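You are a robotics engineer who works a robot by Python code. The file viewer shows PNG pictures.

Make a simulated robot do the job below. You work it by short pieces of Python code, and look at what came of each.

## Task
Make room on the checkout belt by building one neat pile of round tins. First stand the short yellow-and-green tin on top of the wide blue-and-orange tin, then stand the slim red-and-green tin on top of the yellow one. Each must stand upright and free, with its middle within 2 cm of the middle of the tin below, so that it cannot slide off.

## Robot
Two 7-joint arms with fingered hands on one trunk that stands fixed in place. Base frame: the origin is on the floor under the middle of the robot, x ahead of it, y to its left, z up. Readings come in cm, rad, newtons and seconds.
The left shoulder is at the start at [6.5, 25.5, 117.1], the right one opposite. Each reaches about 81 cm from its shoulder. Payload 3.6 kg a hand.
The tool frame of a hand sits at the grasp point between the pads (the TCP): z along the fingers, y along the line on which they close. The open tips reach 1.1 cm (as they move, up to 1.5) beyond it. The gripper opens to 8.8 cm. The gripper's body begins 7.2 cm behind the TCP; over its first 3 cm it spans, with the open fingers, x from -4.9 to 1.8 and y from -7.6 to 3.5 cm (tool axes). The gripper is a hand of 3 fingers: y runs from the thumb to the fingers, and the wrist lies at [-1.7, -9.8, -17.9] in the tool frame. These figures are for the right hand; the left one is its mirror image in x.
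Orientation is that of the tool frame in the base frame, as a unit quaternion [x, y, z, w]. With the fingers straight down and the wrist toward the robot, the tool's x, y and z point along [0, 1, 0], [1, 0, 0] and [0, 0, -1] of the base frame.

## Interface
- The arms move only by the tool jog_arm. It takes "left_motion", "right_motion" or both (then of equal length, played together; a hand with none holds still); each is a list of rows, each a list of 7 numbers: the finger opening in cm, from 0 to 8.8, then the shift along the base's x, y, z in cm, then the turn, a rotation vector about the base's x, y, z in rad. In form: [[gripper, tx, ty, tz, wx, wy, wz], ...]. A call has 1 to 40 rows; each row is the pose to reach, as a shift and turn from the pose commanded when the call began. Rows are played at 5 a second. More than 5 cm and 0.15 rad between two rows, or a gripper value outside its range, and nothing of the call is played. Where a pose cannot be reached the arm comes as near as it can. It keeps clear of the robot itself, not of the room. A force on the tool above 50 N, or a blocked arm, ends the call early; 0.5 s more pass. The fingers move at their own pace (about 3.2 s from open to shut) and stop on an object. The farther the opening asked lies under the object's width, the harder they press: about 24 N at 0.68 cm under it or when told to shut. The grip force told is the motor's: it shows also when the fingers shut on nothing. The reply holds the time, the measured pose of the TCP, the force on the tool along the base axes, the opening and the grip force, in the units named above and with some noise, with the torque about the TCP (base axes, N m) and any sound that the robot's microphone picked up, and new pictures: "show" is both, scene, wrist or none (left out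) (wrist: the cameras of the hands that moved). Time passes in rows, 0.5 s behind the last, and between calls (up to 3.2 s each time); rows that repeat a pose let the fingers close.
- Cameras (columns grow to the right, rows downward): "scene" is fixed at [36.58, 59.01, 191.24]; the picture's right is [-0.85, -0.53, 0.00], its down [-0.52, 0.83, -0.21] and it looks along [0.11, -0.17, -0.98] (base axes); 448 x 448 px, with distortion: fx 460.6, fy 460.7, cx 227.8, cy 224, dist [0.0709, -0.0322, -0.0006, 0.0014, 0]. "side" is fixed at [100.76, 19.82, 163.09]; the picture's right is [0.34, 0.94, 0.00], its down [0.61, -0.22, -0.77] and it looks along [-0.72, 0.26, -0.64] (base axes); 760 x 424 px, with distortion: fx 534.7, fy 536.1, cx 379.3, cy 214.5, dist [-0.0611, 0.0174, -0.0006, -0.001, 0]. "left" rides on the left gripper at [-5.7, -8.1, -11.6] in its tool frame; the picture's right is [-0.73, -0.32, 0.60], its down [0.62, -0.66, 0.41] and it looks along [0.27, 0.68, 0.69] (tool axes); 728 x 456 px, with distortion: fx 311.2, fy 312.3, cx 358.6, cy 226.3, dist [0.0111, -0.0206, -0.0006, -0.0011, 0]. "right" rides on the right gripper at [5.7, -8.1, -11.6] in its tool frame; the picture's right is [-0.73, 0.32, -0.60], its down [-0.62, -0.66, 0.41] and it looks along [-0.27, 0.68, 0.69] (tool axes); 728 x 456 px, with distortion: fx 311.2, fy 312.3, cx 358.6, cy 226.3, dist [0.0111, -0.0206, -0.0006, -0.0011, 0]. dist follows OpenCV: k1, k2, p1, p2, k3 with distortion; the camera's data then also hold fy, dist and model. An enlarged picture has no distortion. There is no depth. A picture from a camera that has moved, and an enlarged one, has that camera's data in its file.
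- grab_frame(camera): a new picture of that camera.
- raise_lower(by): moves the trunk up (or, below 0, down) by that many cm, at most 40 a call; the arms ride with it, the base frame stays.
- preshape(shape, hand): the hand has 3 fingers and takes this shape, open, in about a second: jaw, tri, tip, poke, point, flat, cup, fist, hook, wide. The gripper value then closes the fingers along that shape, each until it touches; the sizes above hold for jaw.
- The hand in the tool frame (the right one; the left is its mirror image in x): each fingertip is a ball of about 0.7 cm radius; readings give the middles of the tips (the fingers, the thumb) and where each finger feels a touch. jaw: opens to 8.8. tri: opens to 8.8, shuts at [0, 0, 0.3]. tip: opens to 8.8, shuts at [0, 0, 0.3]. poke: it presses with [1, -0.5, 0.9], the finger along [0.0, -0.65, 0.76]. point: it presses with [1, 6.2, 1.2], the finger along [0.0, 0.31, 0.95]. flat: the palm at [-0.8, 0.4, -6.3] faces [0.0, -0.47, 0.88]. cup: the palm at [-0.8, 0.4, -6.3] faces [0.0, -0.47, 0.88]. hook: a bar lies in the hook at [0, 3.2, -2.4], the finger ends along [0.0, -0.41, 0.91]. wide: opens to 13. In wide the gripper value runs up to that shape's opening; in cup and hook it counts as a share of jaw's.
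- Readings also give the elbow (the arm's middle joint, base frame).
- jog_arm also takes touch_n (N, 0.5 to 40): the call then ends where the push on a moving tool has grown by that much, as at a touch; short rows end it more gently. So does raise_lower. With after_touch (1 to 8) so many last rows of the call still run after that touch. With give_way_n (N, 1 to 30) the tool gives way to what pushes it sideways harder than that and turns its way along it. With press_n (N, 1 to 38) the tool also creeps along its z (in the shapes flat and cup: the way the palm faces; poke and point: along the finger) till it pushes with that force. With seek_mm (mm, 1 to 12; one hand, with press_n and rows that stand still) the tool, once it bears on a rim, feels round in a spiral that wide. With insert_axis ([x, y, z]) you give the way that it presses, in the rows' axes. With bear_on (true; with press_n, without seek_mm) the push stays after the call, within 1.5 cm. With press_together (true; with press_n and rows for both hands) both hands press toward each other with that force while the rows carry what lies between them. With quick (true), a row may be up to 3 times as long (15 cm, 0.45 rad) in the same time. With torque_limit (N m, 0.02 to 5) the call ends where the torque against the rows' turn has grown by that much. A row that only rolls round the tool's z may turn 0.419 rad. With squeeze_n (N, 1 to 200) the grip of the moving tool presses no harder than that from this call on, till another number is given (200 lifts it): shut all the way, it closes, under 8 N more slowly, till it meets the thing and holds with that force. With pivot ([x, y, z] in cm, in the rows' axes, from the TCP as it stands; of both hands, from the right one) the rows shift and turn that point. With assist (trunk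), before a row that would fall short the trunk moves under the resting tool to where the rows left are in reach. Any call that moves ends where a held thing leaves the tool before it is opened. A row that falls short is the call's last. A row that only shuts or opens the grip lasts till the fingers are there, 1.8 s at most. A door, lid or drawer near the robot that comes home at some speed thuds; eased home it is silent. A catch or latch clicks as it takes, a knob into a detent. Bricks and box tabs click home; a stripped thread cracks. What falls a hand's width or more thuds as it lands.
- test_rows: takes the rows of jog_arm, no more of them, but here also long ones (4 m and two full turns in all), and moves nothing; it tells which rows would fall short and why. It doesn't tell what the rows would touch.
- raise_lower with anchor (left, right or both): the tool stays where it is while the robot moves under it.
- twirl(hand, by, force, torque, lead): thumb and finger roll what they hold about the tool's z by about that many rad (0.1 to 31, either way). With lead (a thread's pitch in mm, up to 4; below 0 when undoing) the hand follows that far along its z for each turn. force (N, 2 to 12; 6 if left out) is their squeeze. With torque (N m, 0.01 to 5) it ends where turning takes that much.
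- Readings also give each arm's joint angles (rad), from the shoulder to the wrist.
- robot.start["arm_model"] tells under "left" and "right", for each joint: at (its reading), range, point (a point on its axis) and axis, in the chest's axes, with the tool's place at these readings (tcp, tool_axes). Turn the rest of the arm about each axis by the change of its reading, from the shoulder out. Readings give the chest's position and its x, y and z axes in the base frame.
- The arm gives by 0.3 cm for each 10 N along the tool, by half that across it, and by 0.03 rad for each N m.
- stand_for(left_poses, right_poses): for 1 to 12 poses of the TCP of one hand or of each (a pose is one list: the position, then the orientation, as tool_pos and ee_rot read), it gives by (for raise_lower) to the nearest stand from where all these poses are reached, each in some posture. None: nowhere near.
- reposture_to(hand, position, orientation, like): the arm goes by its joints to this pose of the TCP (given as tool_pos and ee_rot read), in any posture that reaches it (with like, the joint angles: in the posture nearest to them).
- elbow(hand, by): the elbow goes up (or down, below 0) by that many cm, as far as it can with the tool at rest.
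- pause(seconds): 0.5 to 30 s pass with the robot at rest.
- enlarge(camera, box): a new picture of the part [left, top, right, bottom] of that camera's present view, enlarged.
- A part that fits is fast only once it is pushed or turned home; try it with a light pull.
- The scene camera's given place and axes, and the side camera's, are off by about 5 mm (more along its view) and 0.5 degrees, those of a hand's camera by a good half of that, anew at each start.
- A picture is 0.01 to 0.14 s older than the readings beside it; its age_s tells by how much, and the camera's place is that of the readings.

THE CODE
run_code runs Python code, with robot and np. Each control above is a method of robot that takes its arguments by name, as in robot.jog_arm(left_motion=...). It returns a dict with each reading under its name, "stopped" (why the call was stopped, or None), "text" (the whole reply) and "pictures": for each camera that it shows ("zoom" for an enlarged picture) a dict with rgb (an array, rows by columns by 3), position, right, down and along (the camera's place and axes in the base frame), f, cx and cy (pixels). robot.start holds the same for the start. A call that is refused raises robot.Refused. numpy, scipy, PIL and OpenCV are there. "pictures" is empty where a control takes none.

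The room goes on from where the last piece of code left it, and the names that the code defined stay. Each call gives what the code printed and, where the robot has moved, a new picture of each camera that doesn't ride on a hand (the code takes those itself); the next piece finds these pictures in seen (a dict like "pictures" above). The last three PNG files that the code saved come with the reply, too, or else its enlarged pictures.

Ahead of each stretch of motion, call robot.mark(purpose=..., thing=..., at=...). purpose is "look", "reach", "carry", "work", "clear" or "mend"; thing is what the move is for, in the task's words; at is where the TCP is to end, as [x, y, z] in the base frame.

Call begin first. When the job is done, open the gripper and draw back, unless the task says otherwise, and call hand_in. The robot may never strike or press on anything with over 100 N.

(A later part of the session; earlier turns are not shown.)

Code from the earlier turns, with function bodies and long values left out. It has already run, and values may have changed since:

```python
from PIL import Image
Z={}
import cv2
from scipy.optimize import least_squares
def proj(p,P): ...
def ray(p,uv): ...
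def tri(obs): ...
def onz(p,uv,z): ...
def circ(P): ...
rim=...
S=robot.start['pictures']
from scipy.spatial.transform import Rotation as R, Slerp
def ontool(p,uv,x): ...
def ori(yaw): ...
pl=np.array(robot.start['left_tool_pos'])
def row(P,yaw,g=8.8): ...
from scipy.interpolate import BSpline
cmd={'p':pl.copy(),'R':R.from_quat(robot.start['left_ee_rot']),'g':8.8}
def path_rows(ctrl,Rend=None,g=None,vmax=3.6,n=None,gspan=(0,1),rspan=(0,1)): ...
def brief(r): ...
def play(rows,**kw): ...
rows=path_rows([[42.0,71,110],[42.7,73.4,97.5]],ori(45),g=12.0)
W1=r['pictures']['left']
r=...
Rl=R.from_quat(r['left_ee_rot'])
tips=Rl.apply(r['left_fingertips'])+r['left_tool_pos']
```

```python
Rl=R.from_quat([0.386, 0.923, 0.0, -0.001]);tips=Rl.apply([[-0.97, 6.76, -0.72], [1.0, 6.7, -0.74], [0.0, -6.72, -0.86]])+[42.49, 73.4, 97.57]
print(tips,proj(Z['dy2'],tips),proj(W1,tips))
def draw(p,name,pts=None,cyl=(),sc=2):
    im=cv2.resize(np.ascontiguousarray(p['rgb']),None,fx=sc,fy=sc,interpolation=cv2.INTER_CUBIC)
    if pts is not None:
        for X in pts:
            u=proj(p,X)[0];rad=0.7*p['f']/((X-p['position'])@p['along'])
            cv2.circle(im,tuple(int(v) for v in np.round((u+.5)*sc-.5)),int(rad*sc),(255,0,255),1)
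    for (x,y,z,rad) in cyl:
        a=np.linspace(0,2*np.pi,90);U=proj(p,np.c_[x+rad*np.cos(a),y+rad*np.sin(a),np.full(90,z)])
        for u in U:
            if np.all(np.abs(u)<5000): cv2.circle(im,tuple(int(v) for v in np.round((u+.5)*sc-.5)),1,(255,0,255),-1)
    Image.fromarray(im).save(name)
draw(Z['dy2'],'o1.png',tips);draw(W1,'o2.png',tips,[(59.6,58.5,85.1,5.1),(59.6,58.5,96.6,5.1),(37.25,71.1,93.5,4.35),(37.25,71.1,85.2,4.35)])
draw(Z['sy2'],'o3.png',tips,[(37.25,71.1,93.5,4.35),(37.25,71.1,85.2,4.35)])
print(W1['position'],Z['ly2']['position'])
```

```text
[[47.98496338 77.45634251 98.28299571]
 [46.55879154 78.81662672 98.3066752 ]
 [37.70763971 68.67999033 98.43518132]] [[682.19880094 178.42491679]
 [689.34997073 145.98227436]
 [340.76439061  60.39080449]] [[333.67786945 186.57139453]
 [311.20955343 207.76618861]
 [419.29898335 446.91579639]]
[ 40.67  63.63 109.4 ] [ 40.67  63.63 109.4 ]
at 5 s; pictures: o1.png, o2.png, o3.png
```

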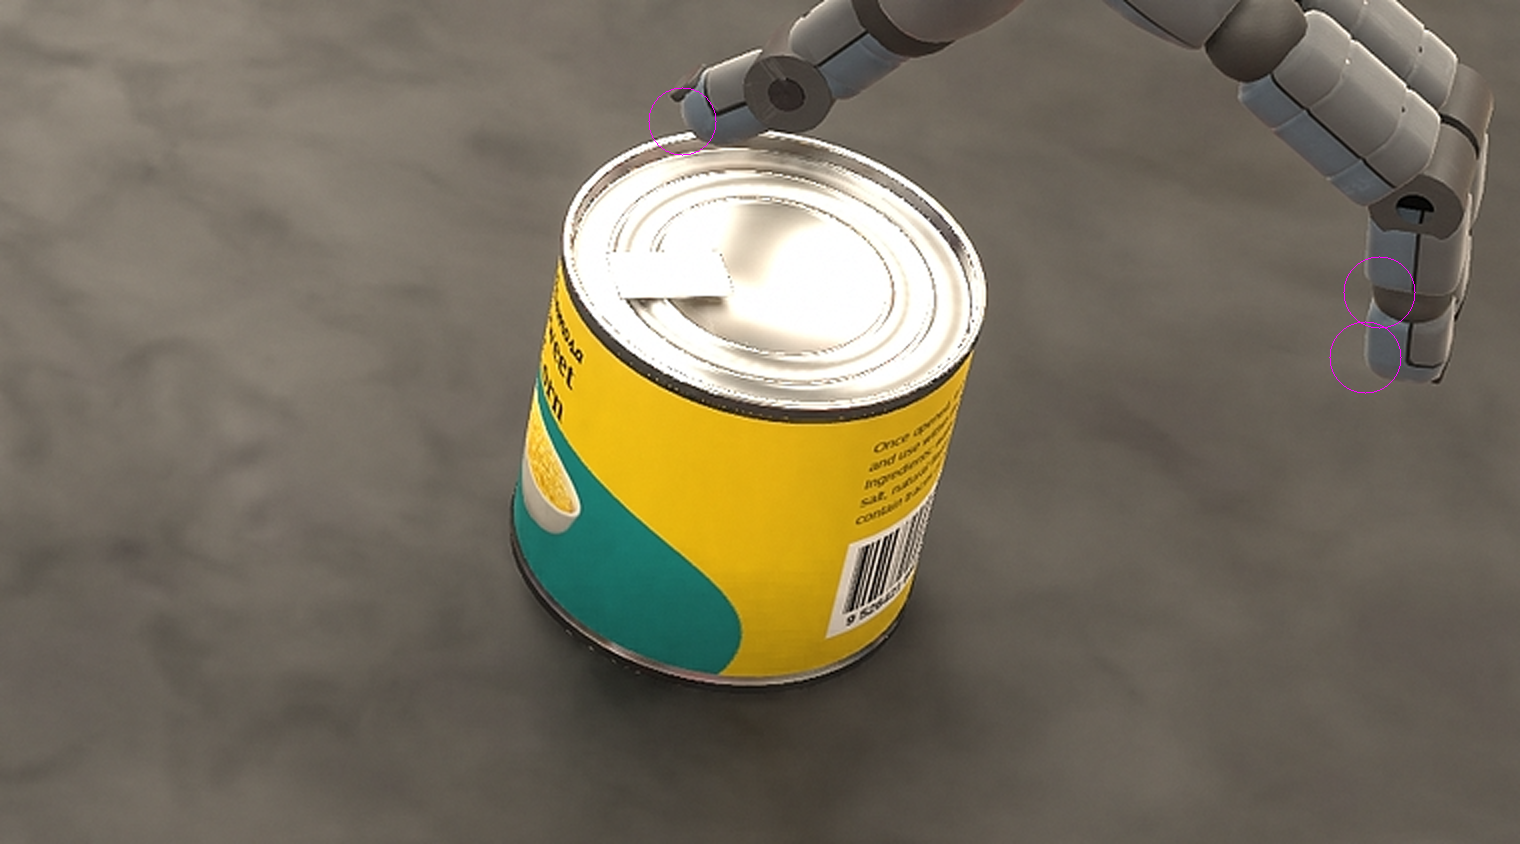

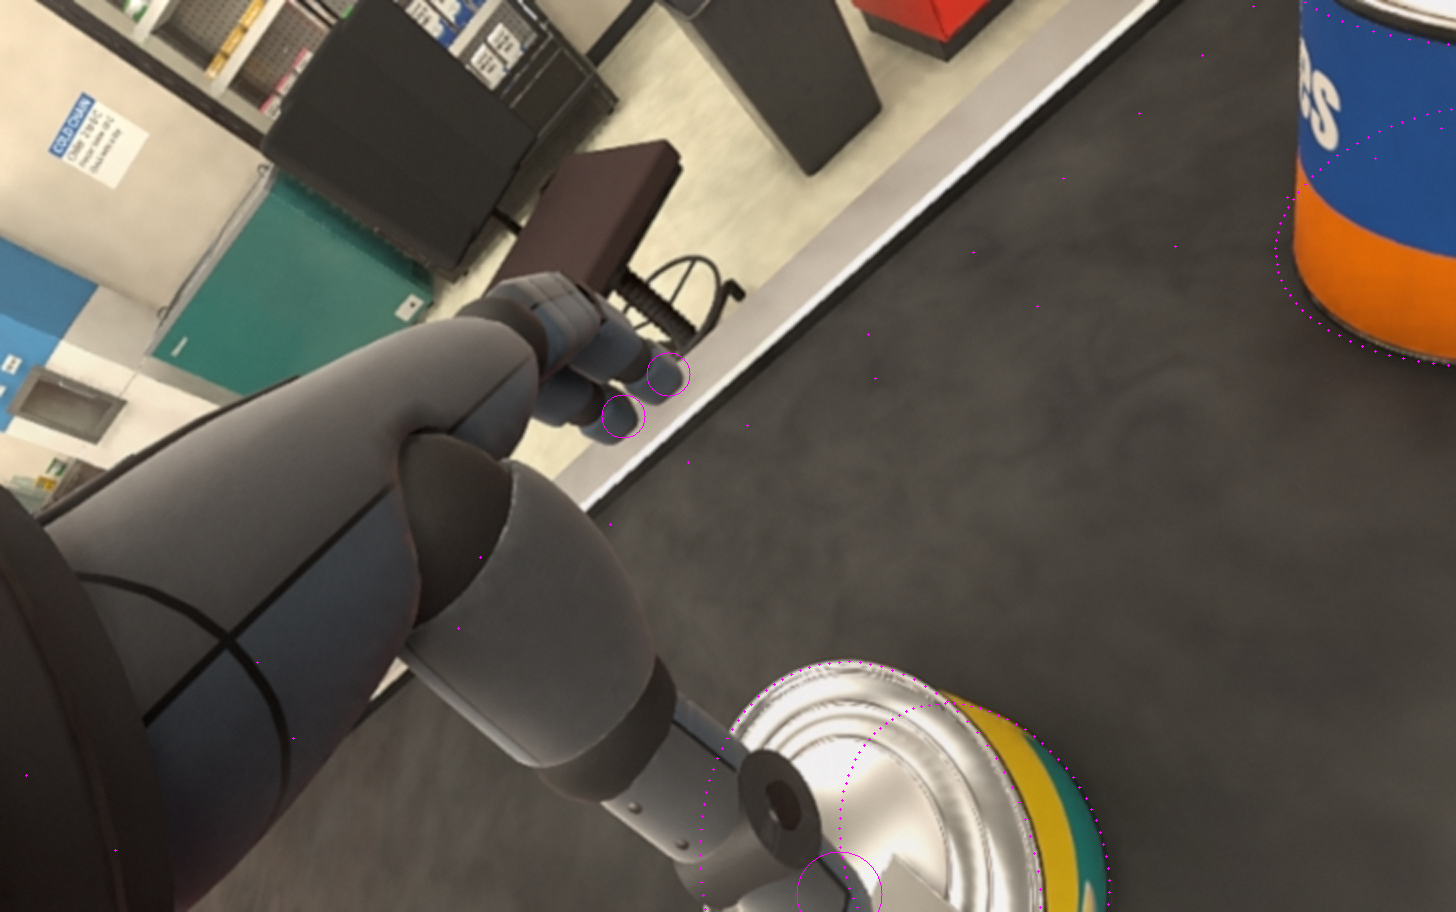

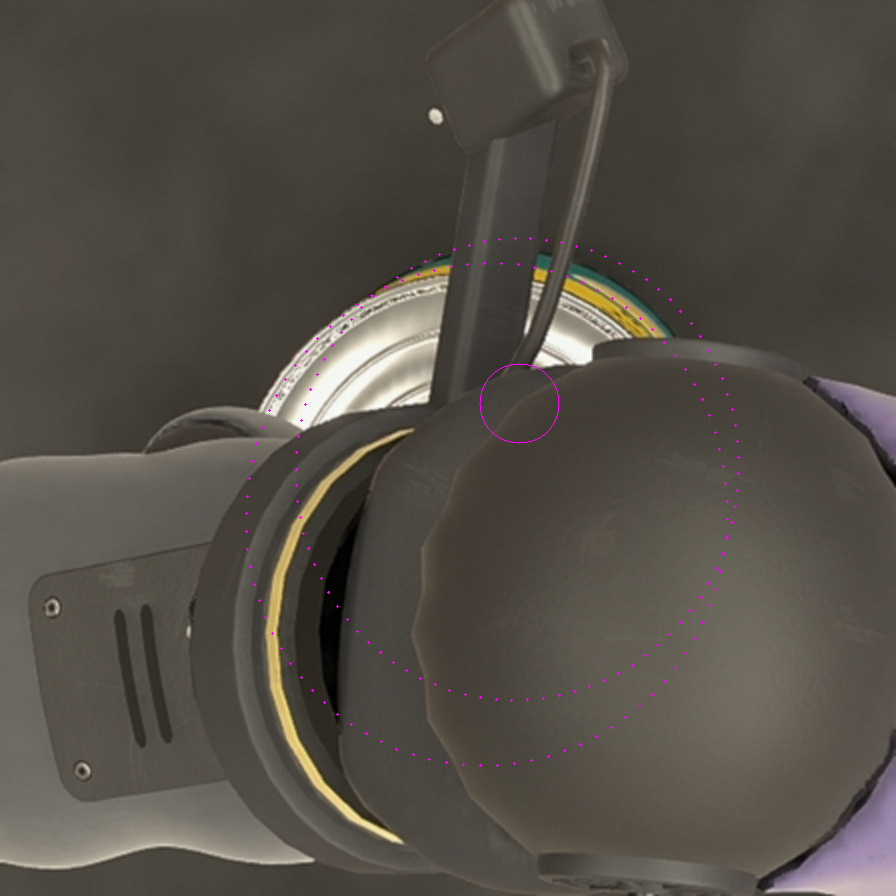

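```python
cmd['p']=np.array([42.55,73.43,97.55])
G=[37.05,70.95,91.5]
robot.mark(purpose='reach',thing='short yellow-and-green tin',at=G)
rows=path_rows([[G[0],G[1],97.5],[G[0],G[1],96],G],g=11.6,vmax=2.2)
print(len(rows))
m=play(rows,show='wrist')
W2=m['pictures']['left'];Image.fromarray(W2['rgb']).save('w2.png')
def zoom(name,cam,box):
    Z[name]=robot.enlarge(camera=cam,box=box)['pictures']['zoom'];Image.fromarray(Z[name]['rgb']).save(name+'.png')
zoom('dy3','side',[475,195,565,285])
draw(W2,'o2.png',None,[(37.25,71.15,93.4,4.35),(37.25,71.15,85.2,4.35)])
```

```text
8
time: 7.3
left_tool_pos: [37.02, 70.94, 91.61]
left_ee_rot: [0.386, 0.923, 0.0, 0.0]
left_force: [0.9, 0.1, 0.6]
left_torque: [-0.04, -0.02, -0.02]
left_gripper_width: 11.52
left_finger_force: 0.1
left_shape: wide
left_fingertips: [[-1.0, 6.25, -0.49], [1.04, 6.33, -0.44], [-0.04, -6.29, -0.61]]
left_joint angles: [-0.117, 0.942, 0.752, 1.604, 0.7, -1.356, 0.34]
left_elbow: [4.92, 52.07, 100.45]
left joints allow a turn about the tool's z of: [1.571, -2.269]
trunk travel left (down, up): [-31.5, 44.3]
chest position: [4.78, 0.26, 117.23]
stopped: None
at 7 s; pictures: scene, side, w2.png, dy3.png, o2.png
```

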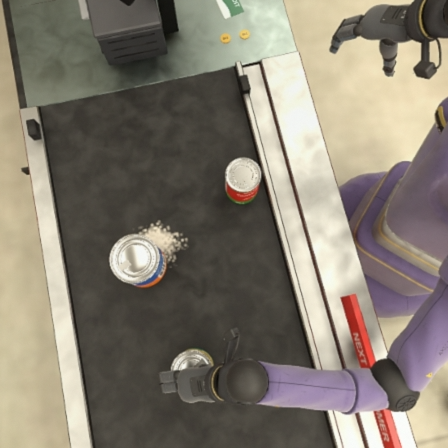

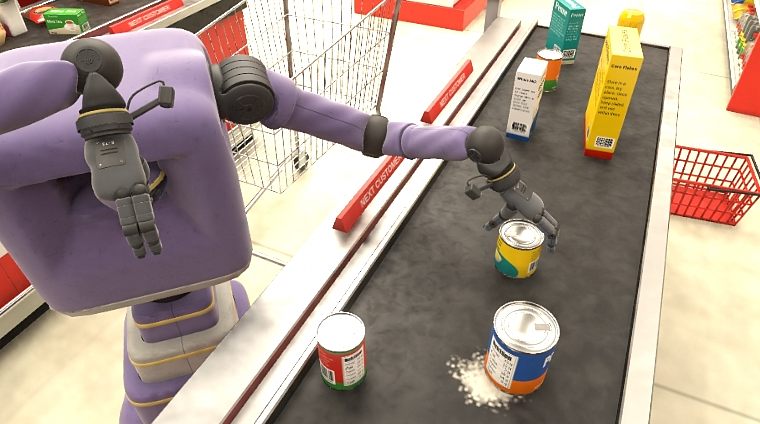

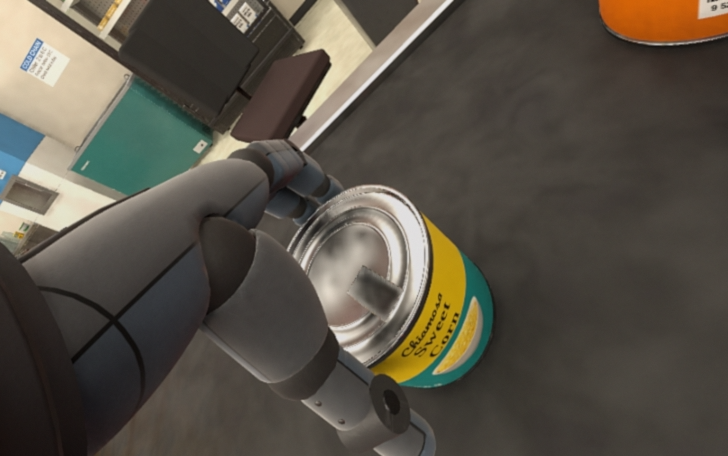

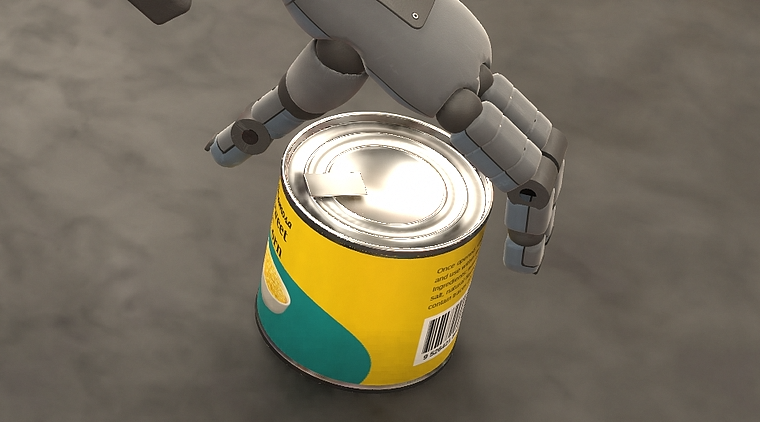

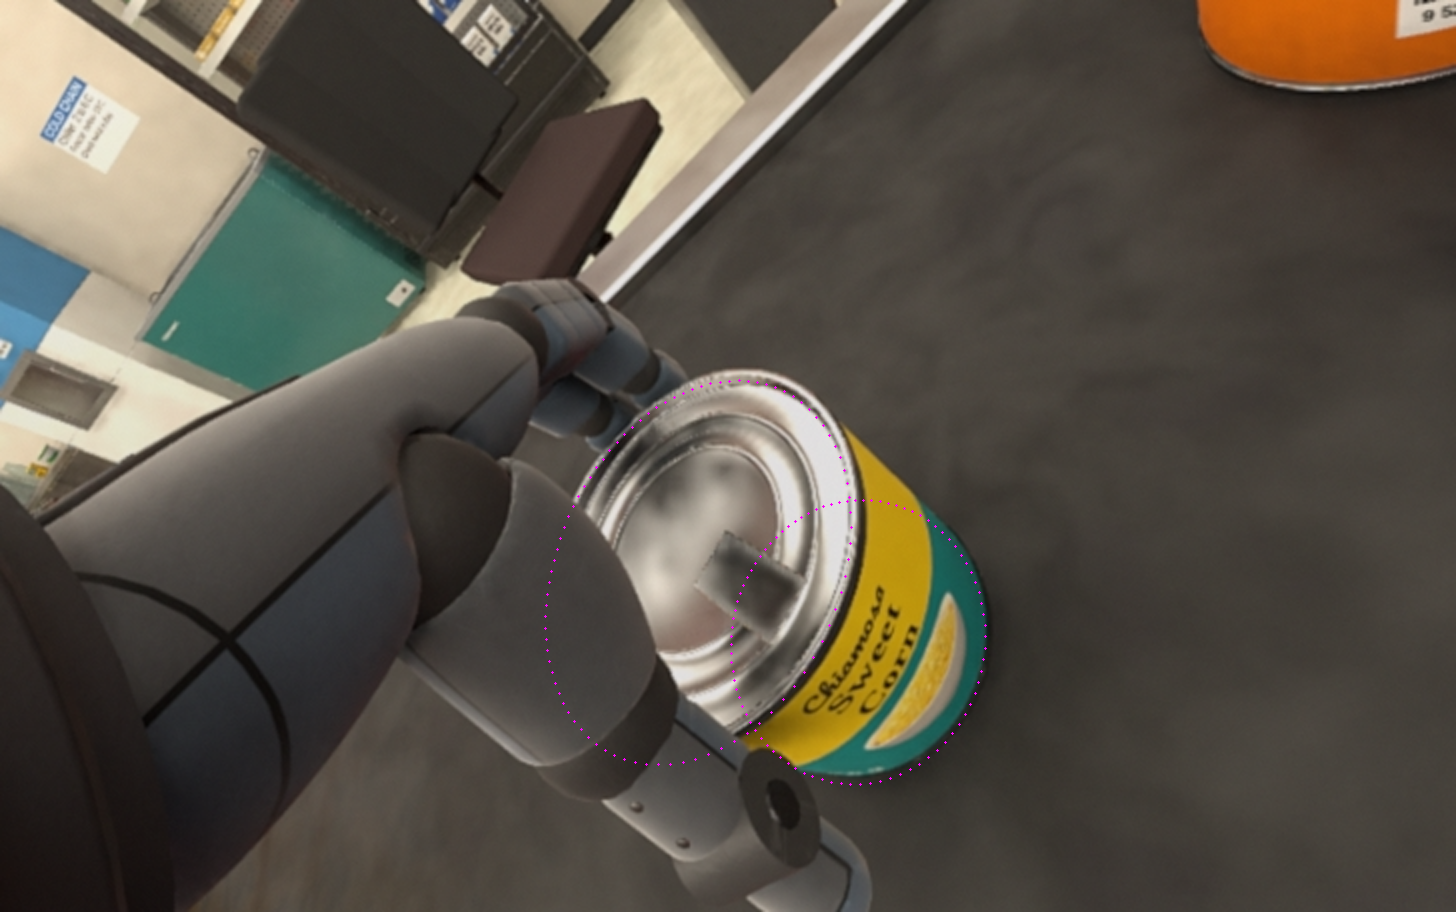

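```python
m=play([[6.5,0,0,0,0,0,0]],show='wrist')
W3=m['pictures']['left']
zoom('dy4','side',[475,195,565,285])
draw(W3,'o2.png',None,[(37.25,71.15,93.4,4.35),(37.25,71.15,85.2,4.35)])
```

```text
time: 9.7
left_tool_pos: [37.09, 70.84, 91.78]
left_ee_rot: [0.386, 0.922, 0.002, 0.0]
left_force: [-0.8, -1.7, 3.8]
left_mean force: [0.98, 0.62, 0.44]
left_torque: [0.07, -0.13, 0.02]
left_gripper_width: 7.8
left_finger_force: 24.5
left_shape: wide
left_fingertips: [[-1.02, 4.92, 0.34], [1.06, 4.89, 0.36], [0.11, -4.8, 0.13]]
left_touch: [[-1.03, 4.51, -1.22], [0.7, 4.42, -1.19], [0.09, -3.88, -1.74]]
left_joint angles: [-0.119, 0.941, 0.754, 1.607, 0.698, -1.353, 0.34]
left_elbow: [4.68, 51.71, 100.17]
left joints allow a turn about the tool's z of: [1.571, -2.269]
trunk travel left (down, up): [-31.5, 44.3]
chest position: [4.76, 0.22, 117.23]
stopped: None
at 10 s; pictures: scene, side, dy4.png, o2.png
```

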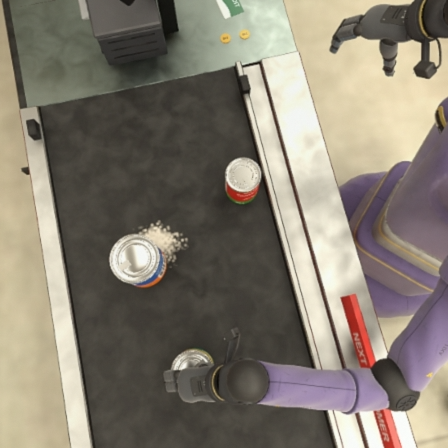

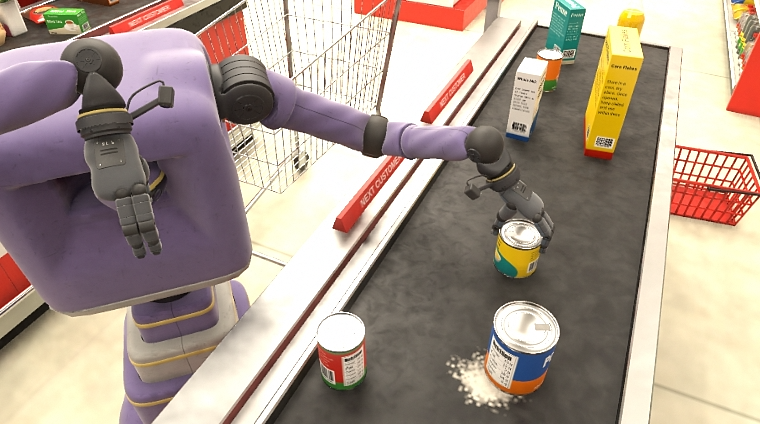

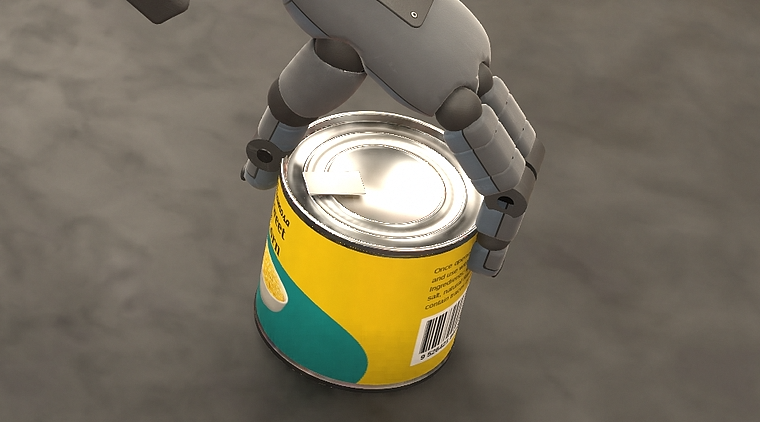

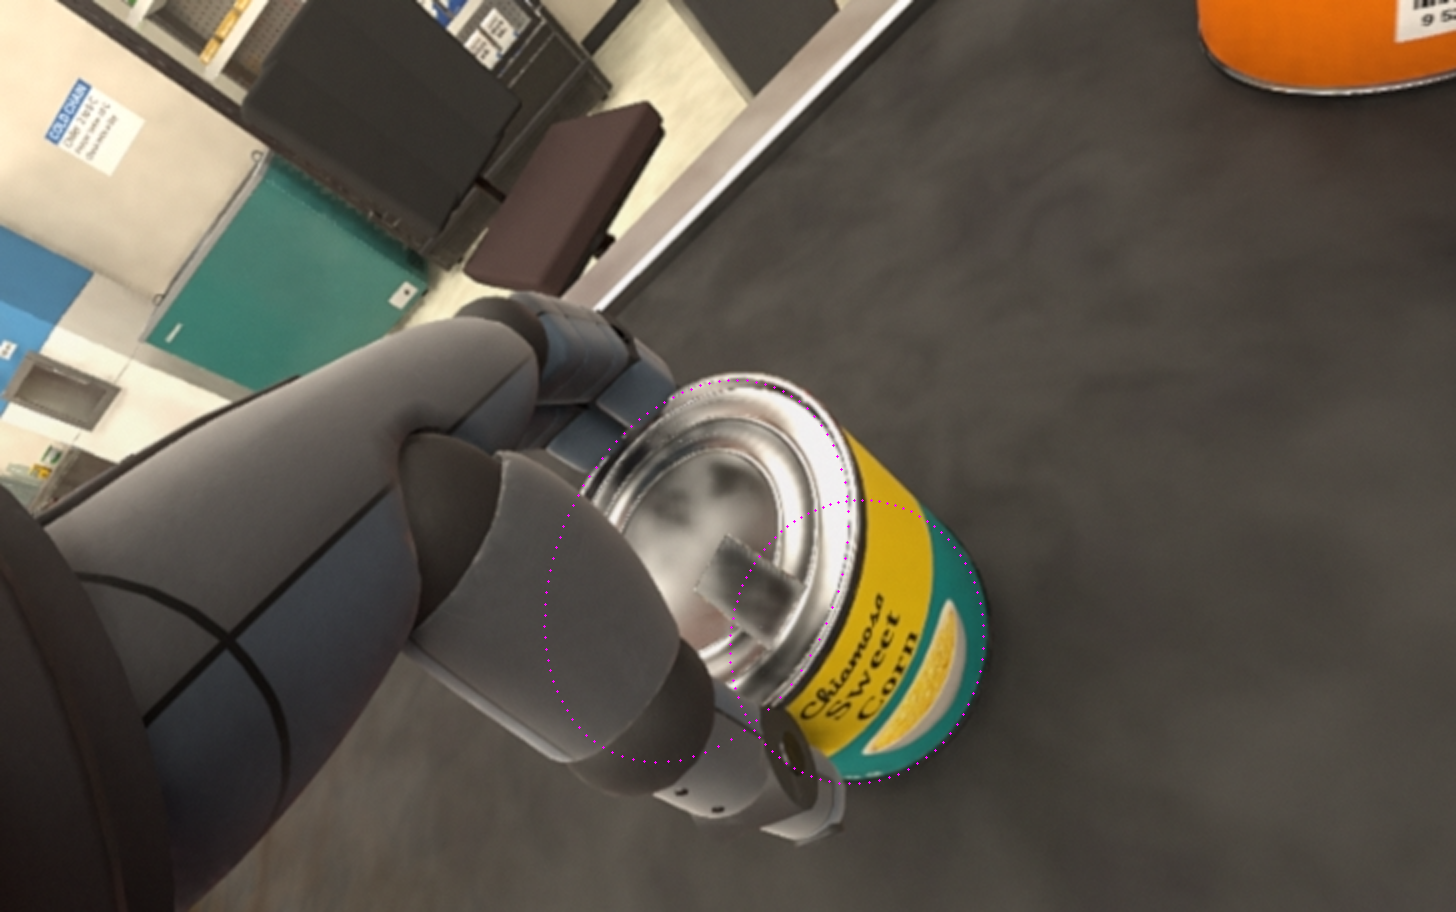

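```python
robot.mark(purpose='carry',thing='short yellow-and-green tin',at=[59.2,58.0,103.2])
rows=path_rows([[37.3,70.8,95.5]],vmax=1.8)
print(len(rows))
m=play(rows,show='wrist')
W4=m['pictures']['left']
zoom('dy5','side',[475,185,565,275])
zoom('sb2','scene',[98,220,178,300])
d=np.array(m['left_tool_pos'])-[37.09,70.84,91.78]
draw(W4,'o2.png',None,[(37.25+d[0],71.15+d[1],93.4+d[2],4.35),(37.25+d[0],71.15+d[1],85.2+d[2],4.35)])
```

```text
4
time: 10.9
left_tool_pos: [37.28, 70.76, 95.61]
left_ee_rot: [0.386, 0.923, -0.001, 0.0]
left_force: [-0.5, 1.4, -3.8]
left_torque: [-0.02, 0.02, 0.0]
left_gripper_width: 7.83
left_finger_force: 24.1
left_shape: wide
left_fingertips: [[-1.02, 5.05, 0.28], [0.97, 5.01, 0.26], [0.02, -4.65, 0.23]]
left_touch: [[-0.96, 4.64, -1.35], [0.73, 4.42, -1.45], [-0.11, -3.78, -1.83]]
left_joint angles: [-0.094, 1.0, 0.785, 1.628, 0.733, -1.445, 0.351]
left_elbow: [5.41, 52.82, 101.88]
left joints allow a turn about the tool's z of: [1.571, -1.396]
trunk travel left (down, up): [-31.5, 44.3]
chest position: [4.83, 0.17, 117.14]
stopped: None
at 11 s; pictures: scene, side, dy5.png, sb2.png, o2.png
```

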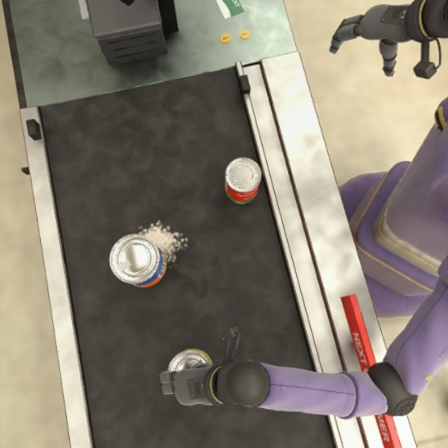

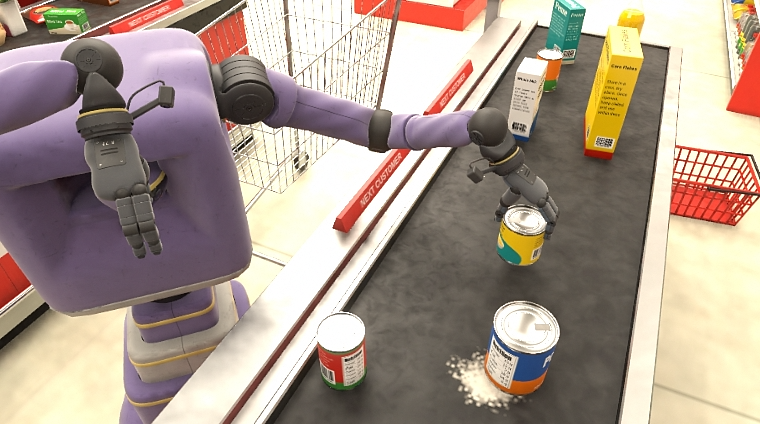

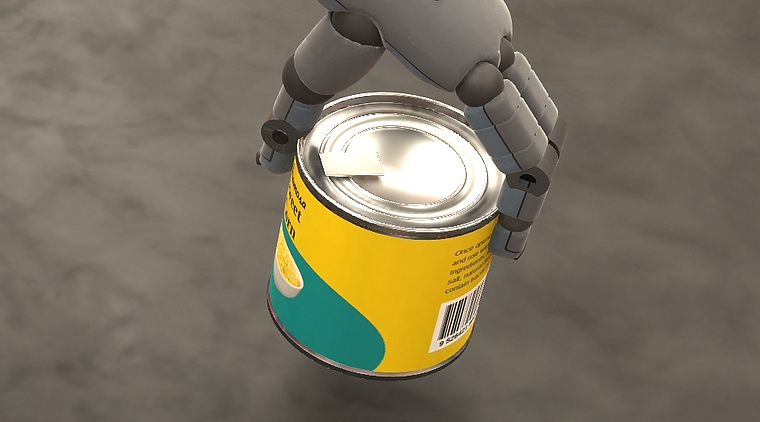

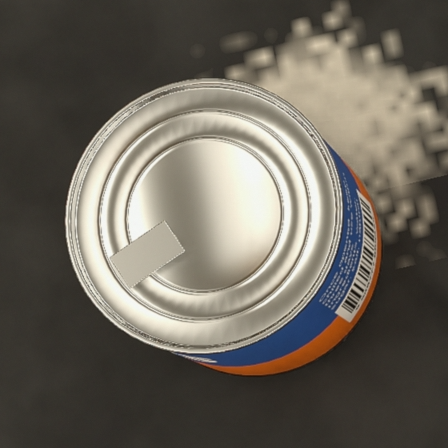

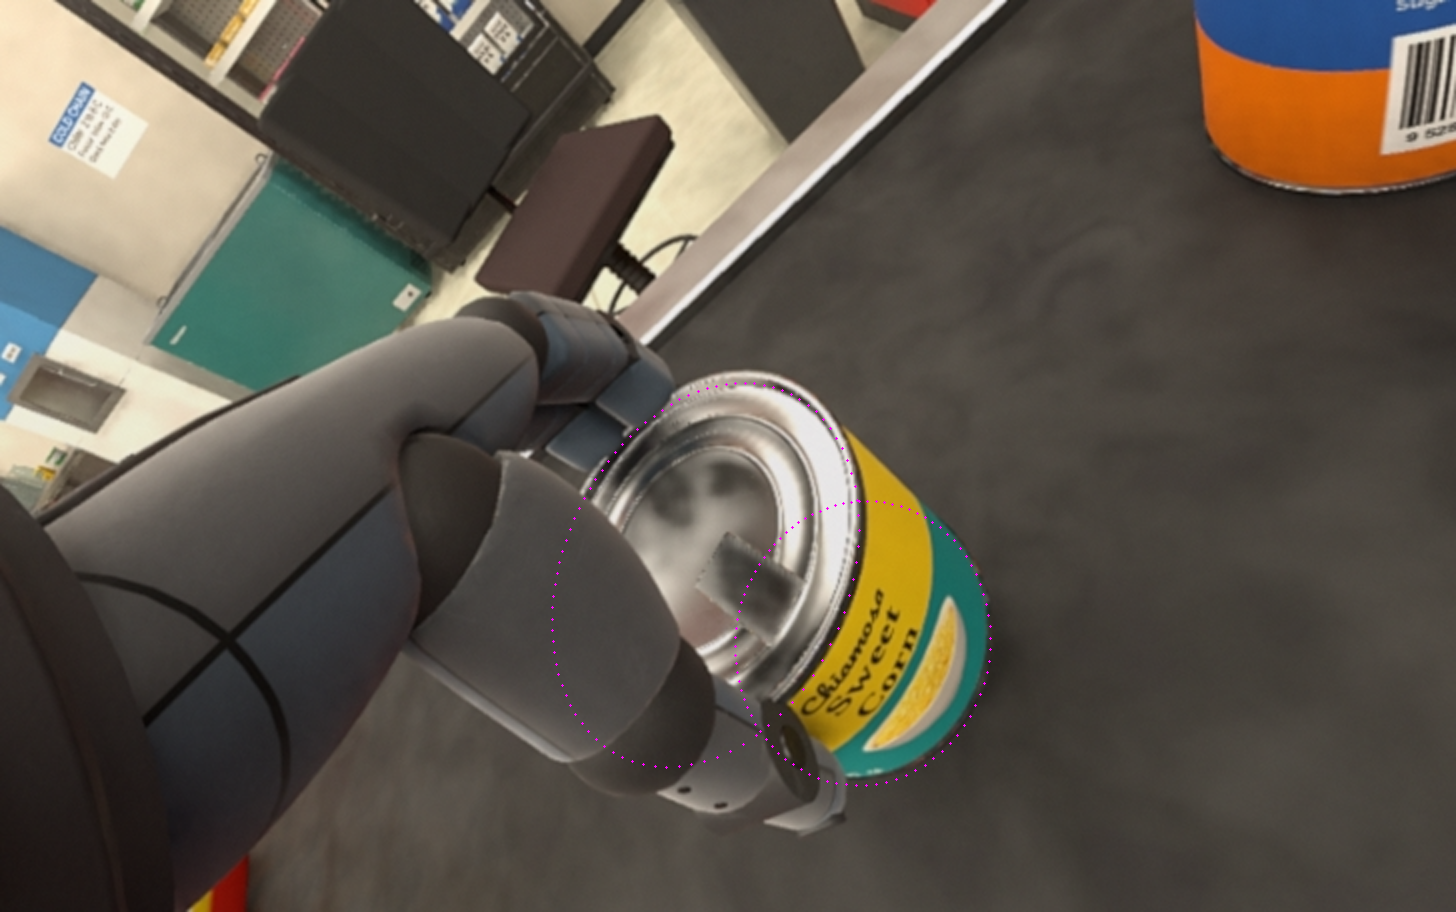

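```python
rows=path_rows([[39,69.7,106],[52,62.2,108.5],[59.0,58.1,105.4]],ori(35),vmax=3.0)
print(len(rows));print(np.round(np.array(rows)[:,1:4]+cmd['p'],1))
m=play(rows,show='wrist')
W5=m['pictures']['left']
zoom('db2','side',[465,245,605,405])
zoom('lb2','left',[280,170,580,430])
zoom('sb3','scene',[88,220,178,310])
```

```text
16
[[ 37.3  70.8  95.8]
 [ 37.5  70.7  96.6]
 [ 37.9  70.4  97.9]
 [ 38.7  69.9  99.6]
 [ 39.9  69.2 101.4]
 [ 41.7  68.2 103.1]
 [ 43.8  67.  104.5]
 [ 46.1  65.6 105.5]
 [ 48.6  64.1 106.2]
 [ 51.1  62.7 106.6]
 [ 53.3  61.4 106.6]
 [ 55.3  60.3 106.4]
 [ 56.9  59.3 106.1]
 [ 58.1  58.7 105.8]
 [ 58.8  58.2 105.5]
 [ 59.   58.1 105.4]]
time: 15.3
left_tool_pos: [58.84, 57.9, 105.81]
left_ee_rot: [0.461, 0.887, 0.0, 0.0]
left_force: [0.5, 0.6, -4.3]
left_torque: [0.01, -0.01, 0.03]
left_gripper_width: 7.86
left_finger_force: 24.1
left_shape: wide
left_fingertips: [[-0.95, 4.79, 0.42], [0.97, 4.78, 0.4], [-0.01, -4.86, 0.11]]
left_touch: [[-0.91, 4.44, -1.21], [0.69, 4.28, -1.25], [-0.16, -3.94, -1.9]]
left_joint angles: [-0.627, 2.164, 0.442, 1.274, 1.634, -0.848, 0.82]
left_elbow: [20.85, 50.62, 128.83]
left joints allow a turn about the tool's z of: [1.047, -1.222]
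trunk travel left (down, up): [-31.5, 44.3]
chest position: [5.02, 0.23, 117.12]
stopped: None
at 15 s; pictures: scene, side, db2.png, lb2.png, sb3.png
```

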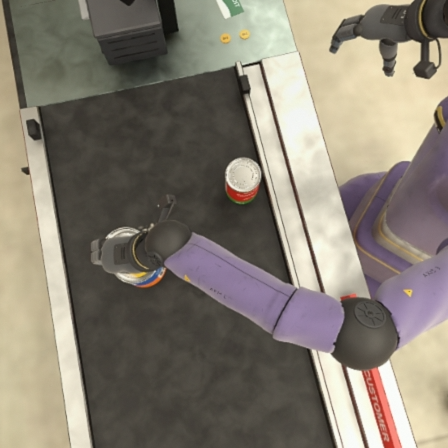

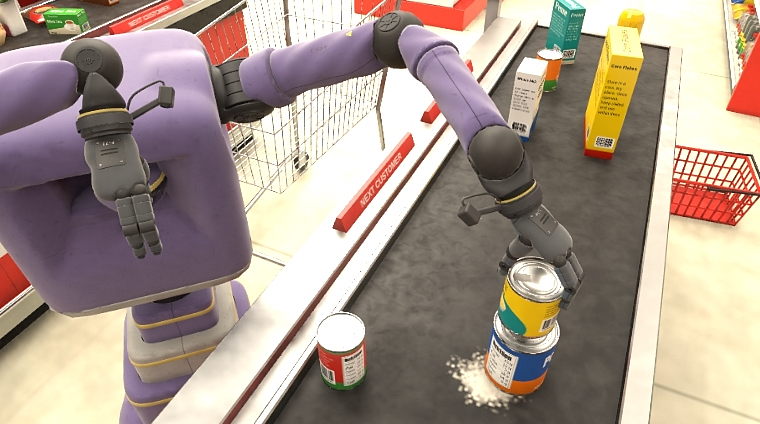

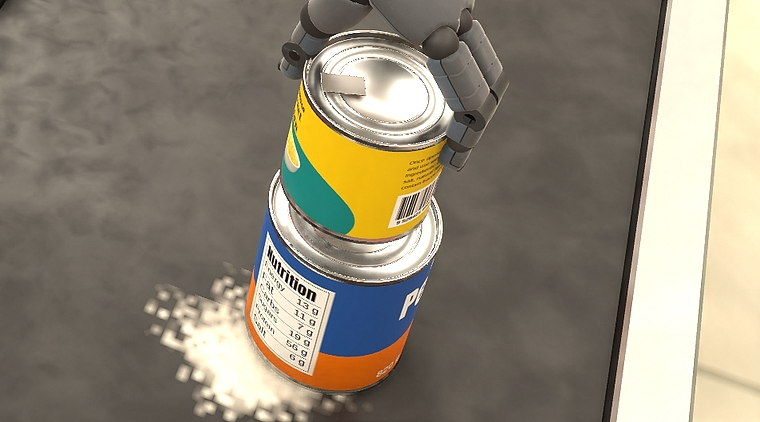

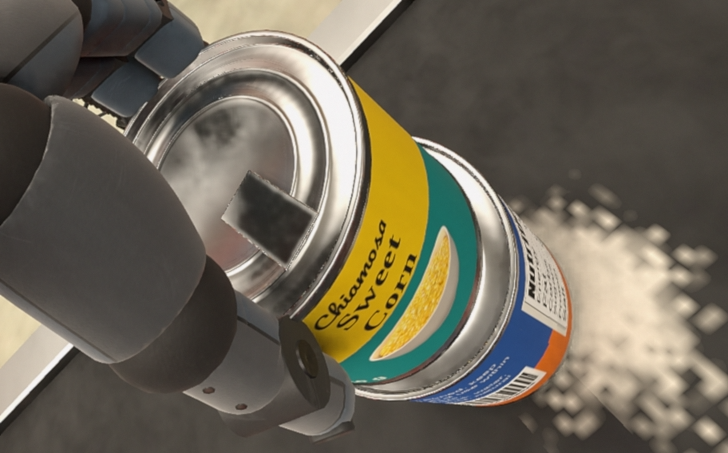

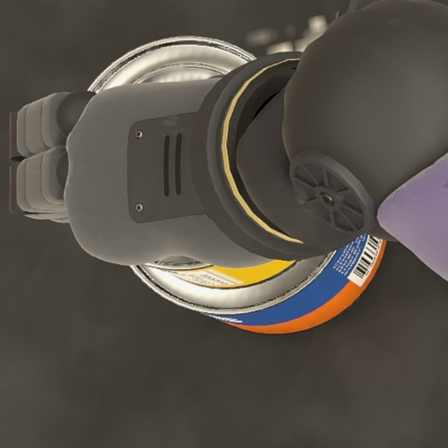

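```python
def fitr(p,pts,rad,z0):
    def f(v): return np.linalg.norm(onz(p,pts,v[2])[:,:2]-v[:2],axis=1)-rad
    c=onz(p,pts,z0);c0=circ(c)[0]
    s=least_squares(f,[*c0,z0]);return s.x.round(2),np.std(s.fun).round(3)
lb=[(413,138),(450,151),(485,183),(510,225),(522,275),(512,320),(480,360),(440,388),(400,399),(360,396)]
lyb=[(440,162),(465,195),(480,250),(472,305),(445,350),(410,375),(375,385)]
lyt=[(127,130),(165,82),(215,42),(270,30),(320,48),(355,95),(367,160),(355,225),(325,280),(295,313)]
print('wrist blue',fitr(Z['lb2'],lb,5.1,96.7),'ybot',fitr(Z['lb2'],lyb,4.33,99),'ytop',fitr(Z['lb2'],lyt,4.33,107))
print(circ(onz(Z['lb2'],lb,96.7)),circ(onz(Z['lb2'],lyb,99.2)),circ(onz(Z['lb2'],lyt,107.4)))
dyt=[(303,75),(330,39),(365,30),(400,37),(315,110),(350,137),(395,148),(430,141)]
dyb=[(281,185),(300,215),(335,237),(370,244),(405,236),(428,212)]
print('side ytop',fitr(Z['db2'],dyt,4.35,107),circ(onz(Z['db2'],dyt,107.4)),'ybot',circ(onz(Z['db2'],dyb,99.3)),'blue',circ(onz(Z['db'],rim['db'],96.7)))
syt=[(88,90),(130,51),(190,36),(230,43),(256,58),(180,268),(210,266)]
print('scene ytop',circ(onz(Z['sb3'],syt,107.4)),'blue',circ(onz(Z['sb'],rim['sb'],96.7)))
```

```text
wrist blue (array([59.41, 58.25, 96.48]), np.float64(0.074)) ybot (array([59.02, 57.86, 99.58]), np.float64(0.009)) ytop (array([ 59.28,  58.09, 107.28]), np.float64(0.041))
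(array([59.36210982, 58.13162092]), np.float64(5.036664117265733), np.float64(0.07336141712047498)) (array([59.09636627, 58.05731028]), np.float64(4.421199557416981), np.float64(0.009691600689087298)) (array([59.24155037, 57.97887979]), np.float64(4.280050454927168), np.float64(0.04019601096378446))
side ytop (array([ 58.98,  58.75, 107.01]), np.float64(0.068)) (array([59.27129092, 58.47993304]), np.float64(4.318587092786171), np.float64(0.06798531341381708)) ybot (array([59.32645437, 58.39238273]), np.float64(4.323214807101292), np.float64(0.014847552550754593)) blue (array([59.50511715, 58.76922371]), np.float64(5.141424912336592), np.float64(0.040298266901014894))
scene ytop (array([59.24273395, 58.22928114]), np.float64(4.330055212657028), np.float64(0.024459844526395394)) blue (array([59.58470425, 58.4655401 ]), np.float64(5.071248215438162), np.float64(0.07123887478179503))
at 15 s; pictures: none, as the robot has not moved
```

```python
robot.mark(purpose='carry',thing='short yellow-and-green tin',at=[59.1,58.1,103.1])
dz=[-0.35,-0.8,-1.25,-1.65,-2.0,-2.25]+list(np.arange(-2.4,-3.6,-0.12))
rows=[[6.5,0.24*min(1,(i+1)/4),0.2*min(1,(i+1)/4),float(z),0,0,0] for i,z in enumerate(dz)]
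m=play(rows,touch_n=3.0,show='wrist')
zoom('db3','side',[465,245,605,405])
zoom('lb3','left',[280,170,580,430])
```

```text
time: 17.5
left_tool_pos: [59.32, 58.17, 103.63]
left_ee_rot: [0.462, 0.887, 0.001, 0.001]
left_force: [-0.4, -0.3, -1.8]
left_torque: [0.05, -0.05, 0.01]
left_gripper_width: 7.86
left_finger_force: 23.9
left_shape: wide
left_fingertips: [[-0.95, 4.79, 0.42], [0.97, 4.78, 0.4], [-0.01, -4.86, 0.11]]
left_touch: [[-0.99, 4.45, -1.17], [0.71, 4.36, -1.21], [-0.16, -4.01, -1.81]]
left_joint angles: [-0.684, 2.168, 0.442, 1.26, 1.623, -0.794, 0.84]
left_elbow: [21.76, 50.95, 128.29]
left joints allow a turn about the tool's z of: [1.047, -1.222]
trunk travel left (down, up): [-31.4, 44.3]
chest position: [5.0, 0.21, 117.12]
stopped in row 8 (left hand): the force on the tool changed by as much as was asked; the commanded pose now lies on the row's line, as far along as the tool got
stopped: stopped in row 8 (left hand): the force on the tool changed by as much as was asked; the commanded pose now lies on the row's line, as far along as the tool got
at 17 s; pictures: scene, side, db3.png, lb3.png
```

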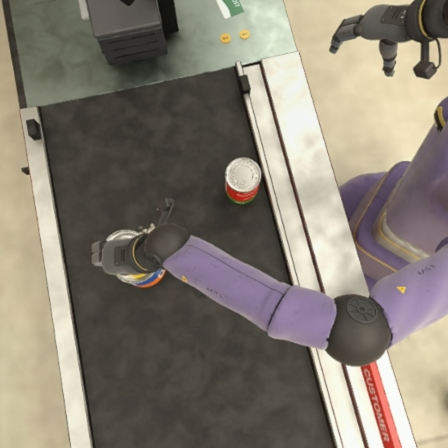

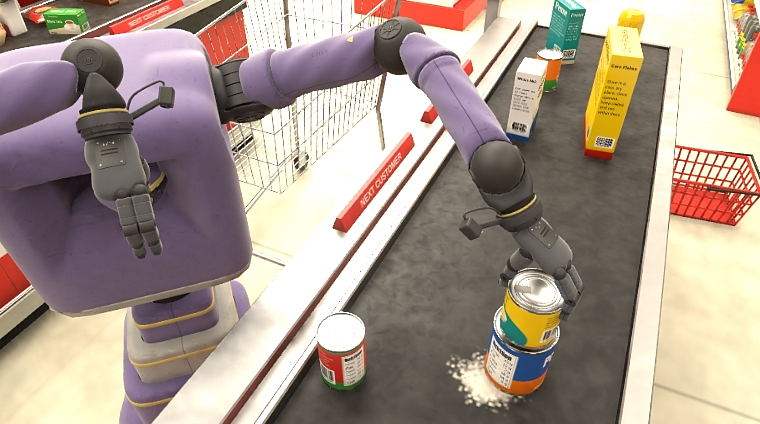

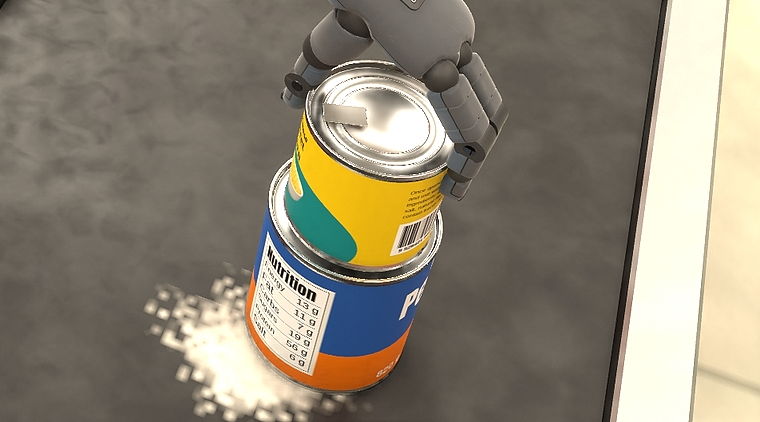

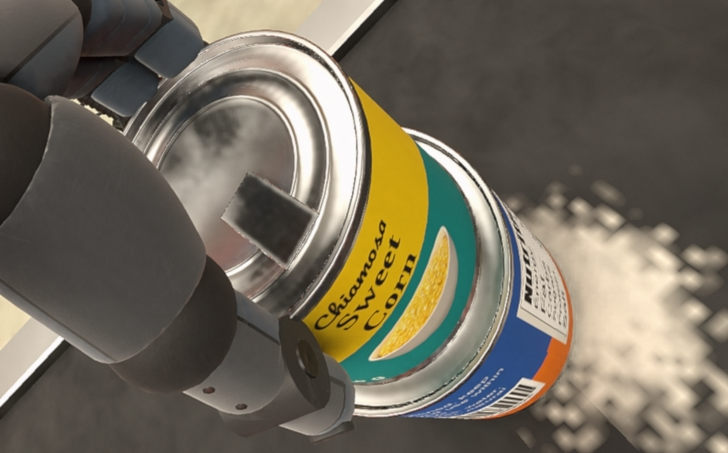

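```python
robot.mark(purpose='clear',thing='short yellow-and-green tin',at=[59.3,58.2,108.1])
rows=[[11.2,0,0,0,0,0,0]]+[[11.2,0,0,z,0,0,0] for z in (0.6,1.8,3.2,4.5)]
m=play(rows)
robot.mark(purpose='reach',thing='slim red-and-green tin',at=[49.9,30.85,93.9])
rows=path_rows([[58.3,55.2,110.5],[50.3,32,110],[49.9,30.85,100.0]],ori(20),g=10.6,vmax=3.6)
print(np.round(np.array(rows)[:,1:4]+cmd['p'],1))
m=play(rows,show='wrist')
W6=m['pictures']['left']
zoom('db4','side',[465,245,605,405])
zoom('lr2','left',[290,200,570,440])
zoom('dr2','side',[285,270,405,400])
```

```text
time: 20.1
left_tool_pos: [59.3, 58.38, 108.05]
left_ee_rot: [0.462, 0.887, 0.001, 0.001]
left_force: [0.0, 0.6, -0.2]
left_torque: [-0.02, -0.02, 0.01]
left_gripper_width: 11.29
left_finger_force: 0.2
left_shape: wide
left_fingertips: [[-0.95, 6.33, -0.4], [1.01, 6.31, -0.46], [-0.13, -6.42, -0.62]]
left_joint angles: [-0.623, 2.183, 0.475, 1.213, 1.682, -0.888, 0.754]
left_elbow: [21.03, 50.51, 129.31]
left joints allow a turn about the tool's z of: [1.047, -1.222]
trunk travel left (down, up): [-31.4, 44.3]
chest position: [4.98, 0.2, 117.13]
stopped: None
[[ 59.2  57.9 108.3]
 [ 58.9  56.9 108.7]
 [ 58.4  55.4 109. ]
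 [ 57.6  53.2 109.2]
 [ 56.7  50.6 109.3]
 [ 55.7  47.6 109.2]
 [ 54.6  44.5 108.8]
 [ 53.5  41.3 108.2]
 [ 52.5  38.3 107.3]
 [ 51.5  35.6 106. ]
 [ 50.8  33.4 104.5]
 [ 50.3  31.9 102.9]
 [ 50.   31.2 101.4]
 [ 49.9  30.9 100.4]
 [ 49.9  30.8 100. ]]
time: 24.0
left_tool_pos: [49.78, 30.98, 99.94]
left_ee_rot: [0.572, 0.82, 0.0, -0.004]
left_force: [-0.2, 0.9, 0.8]
left_torque: [0.01, -0.01, 0.01]
left_gripper_width: 10.6
left_finger_force: 0.1
left_shape: wide
left_fingertips: [[-0.97, 6.11, -0.14], [0.99, 6.13, -0.22], [-0.01, -6.07, -0.42]]
left_joint angles: [-0.552, 2.346, 0.468, 2.164, 1.127, -0.942, 1.744]
left_elbow: [22.88, 46.57, 133.17]
left joints allow a turn about the tool's z of: [0.698, -1.745]
trunk travel left (down, up): [-31.4, 44.3]
chest position: [4.9, 0.1, 117.19]
stopped: None
at 24 s; pictures: scene, side, db4.png, lr2.png, dr2.png
```

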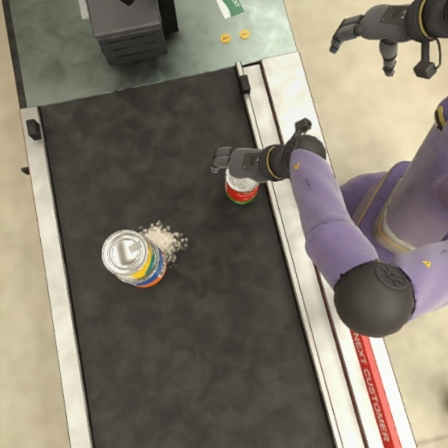

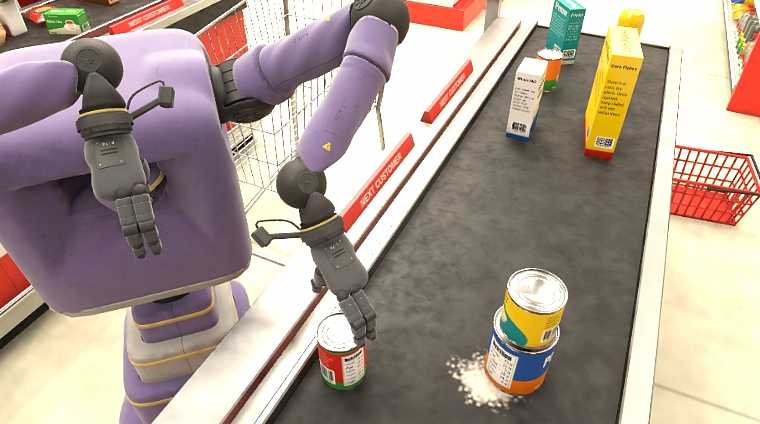

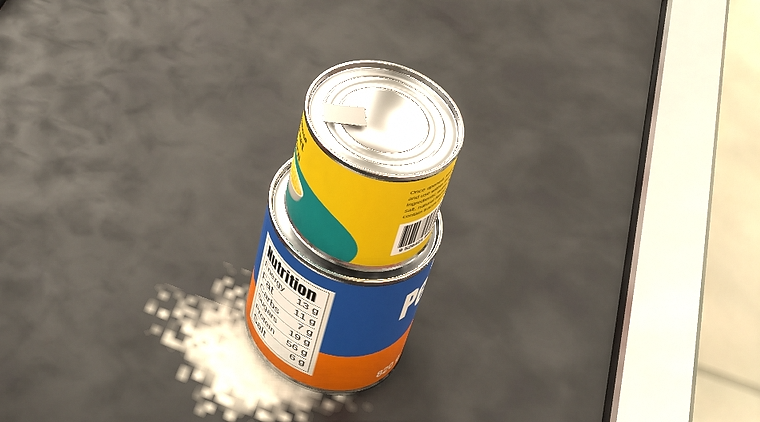

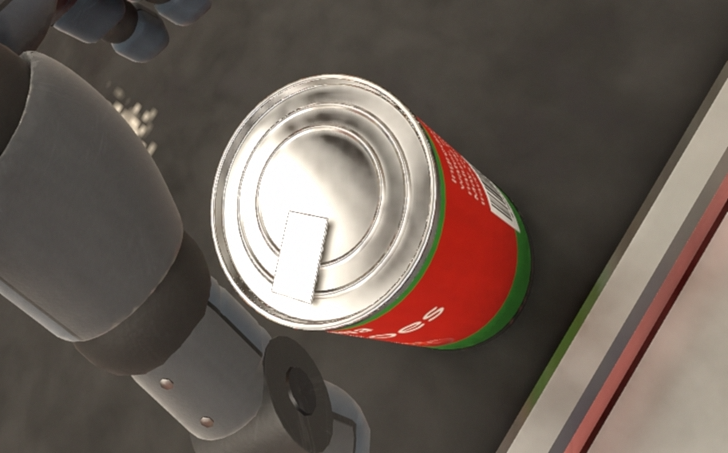

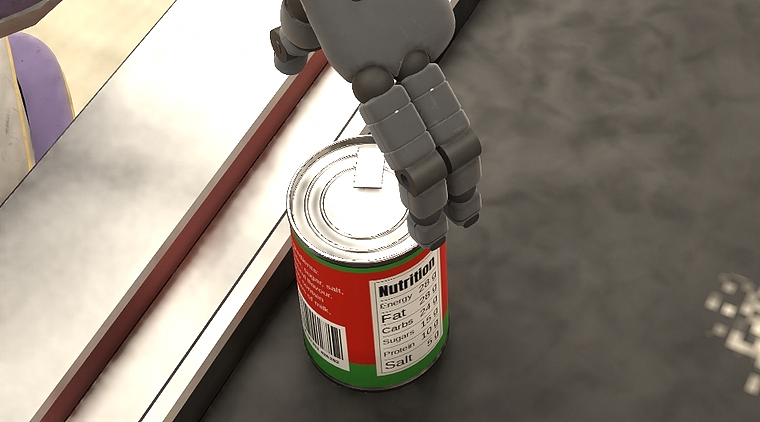

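```python
lr=[(211,210),(222,158),(250,112),(290,83),(335,74),(380,89),(415,123),(439,195),(425,255),(385,303),(315,329),(262,312),(225,270)]
print(fitr(Z['lr2'],lr,3.8,96),circ(onz(Z['lr2'],lr,96.1)),circ(onz(Z['lr2'],lr,96.4)))
dyt=[(304,105),(322,74),(368,60),(420,74),(452,101),(464,135),(445,167),(398,178),(350,166),(316,138)]
print('side y top',circ(onz(Z['db4'],dyt,105.0)),circ(onz(Z['db4'],dyt,105.3)))
zoom('sb4','scene',[88,215,178,305])
print(cmd['p'])
```

```text
(array([50.06, 30.89, 96.15]), np.float64(0.048)) (array([50.07619203, 30.91651514]), np.float64(3.8123215350914204), np.float64(0.04807021251099979)) (array([49.96337742, 30.75861653]), np.float64(3.738247930134872), np.float64(0.04713620579121985))
side y top (array([59.49327101, 58.97244829]), np.float64(4.361030639398269), np.float64(0.026978683638338136)) (array([59.70638891, 58.77024938]), np.float64(4.33850853246404), np.float64(0.02683935492269934))
[ 49.9   30.85 100.  ]
at 24 s; pictures: sb4.png
```

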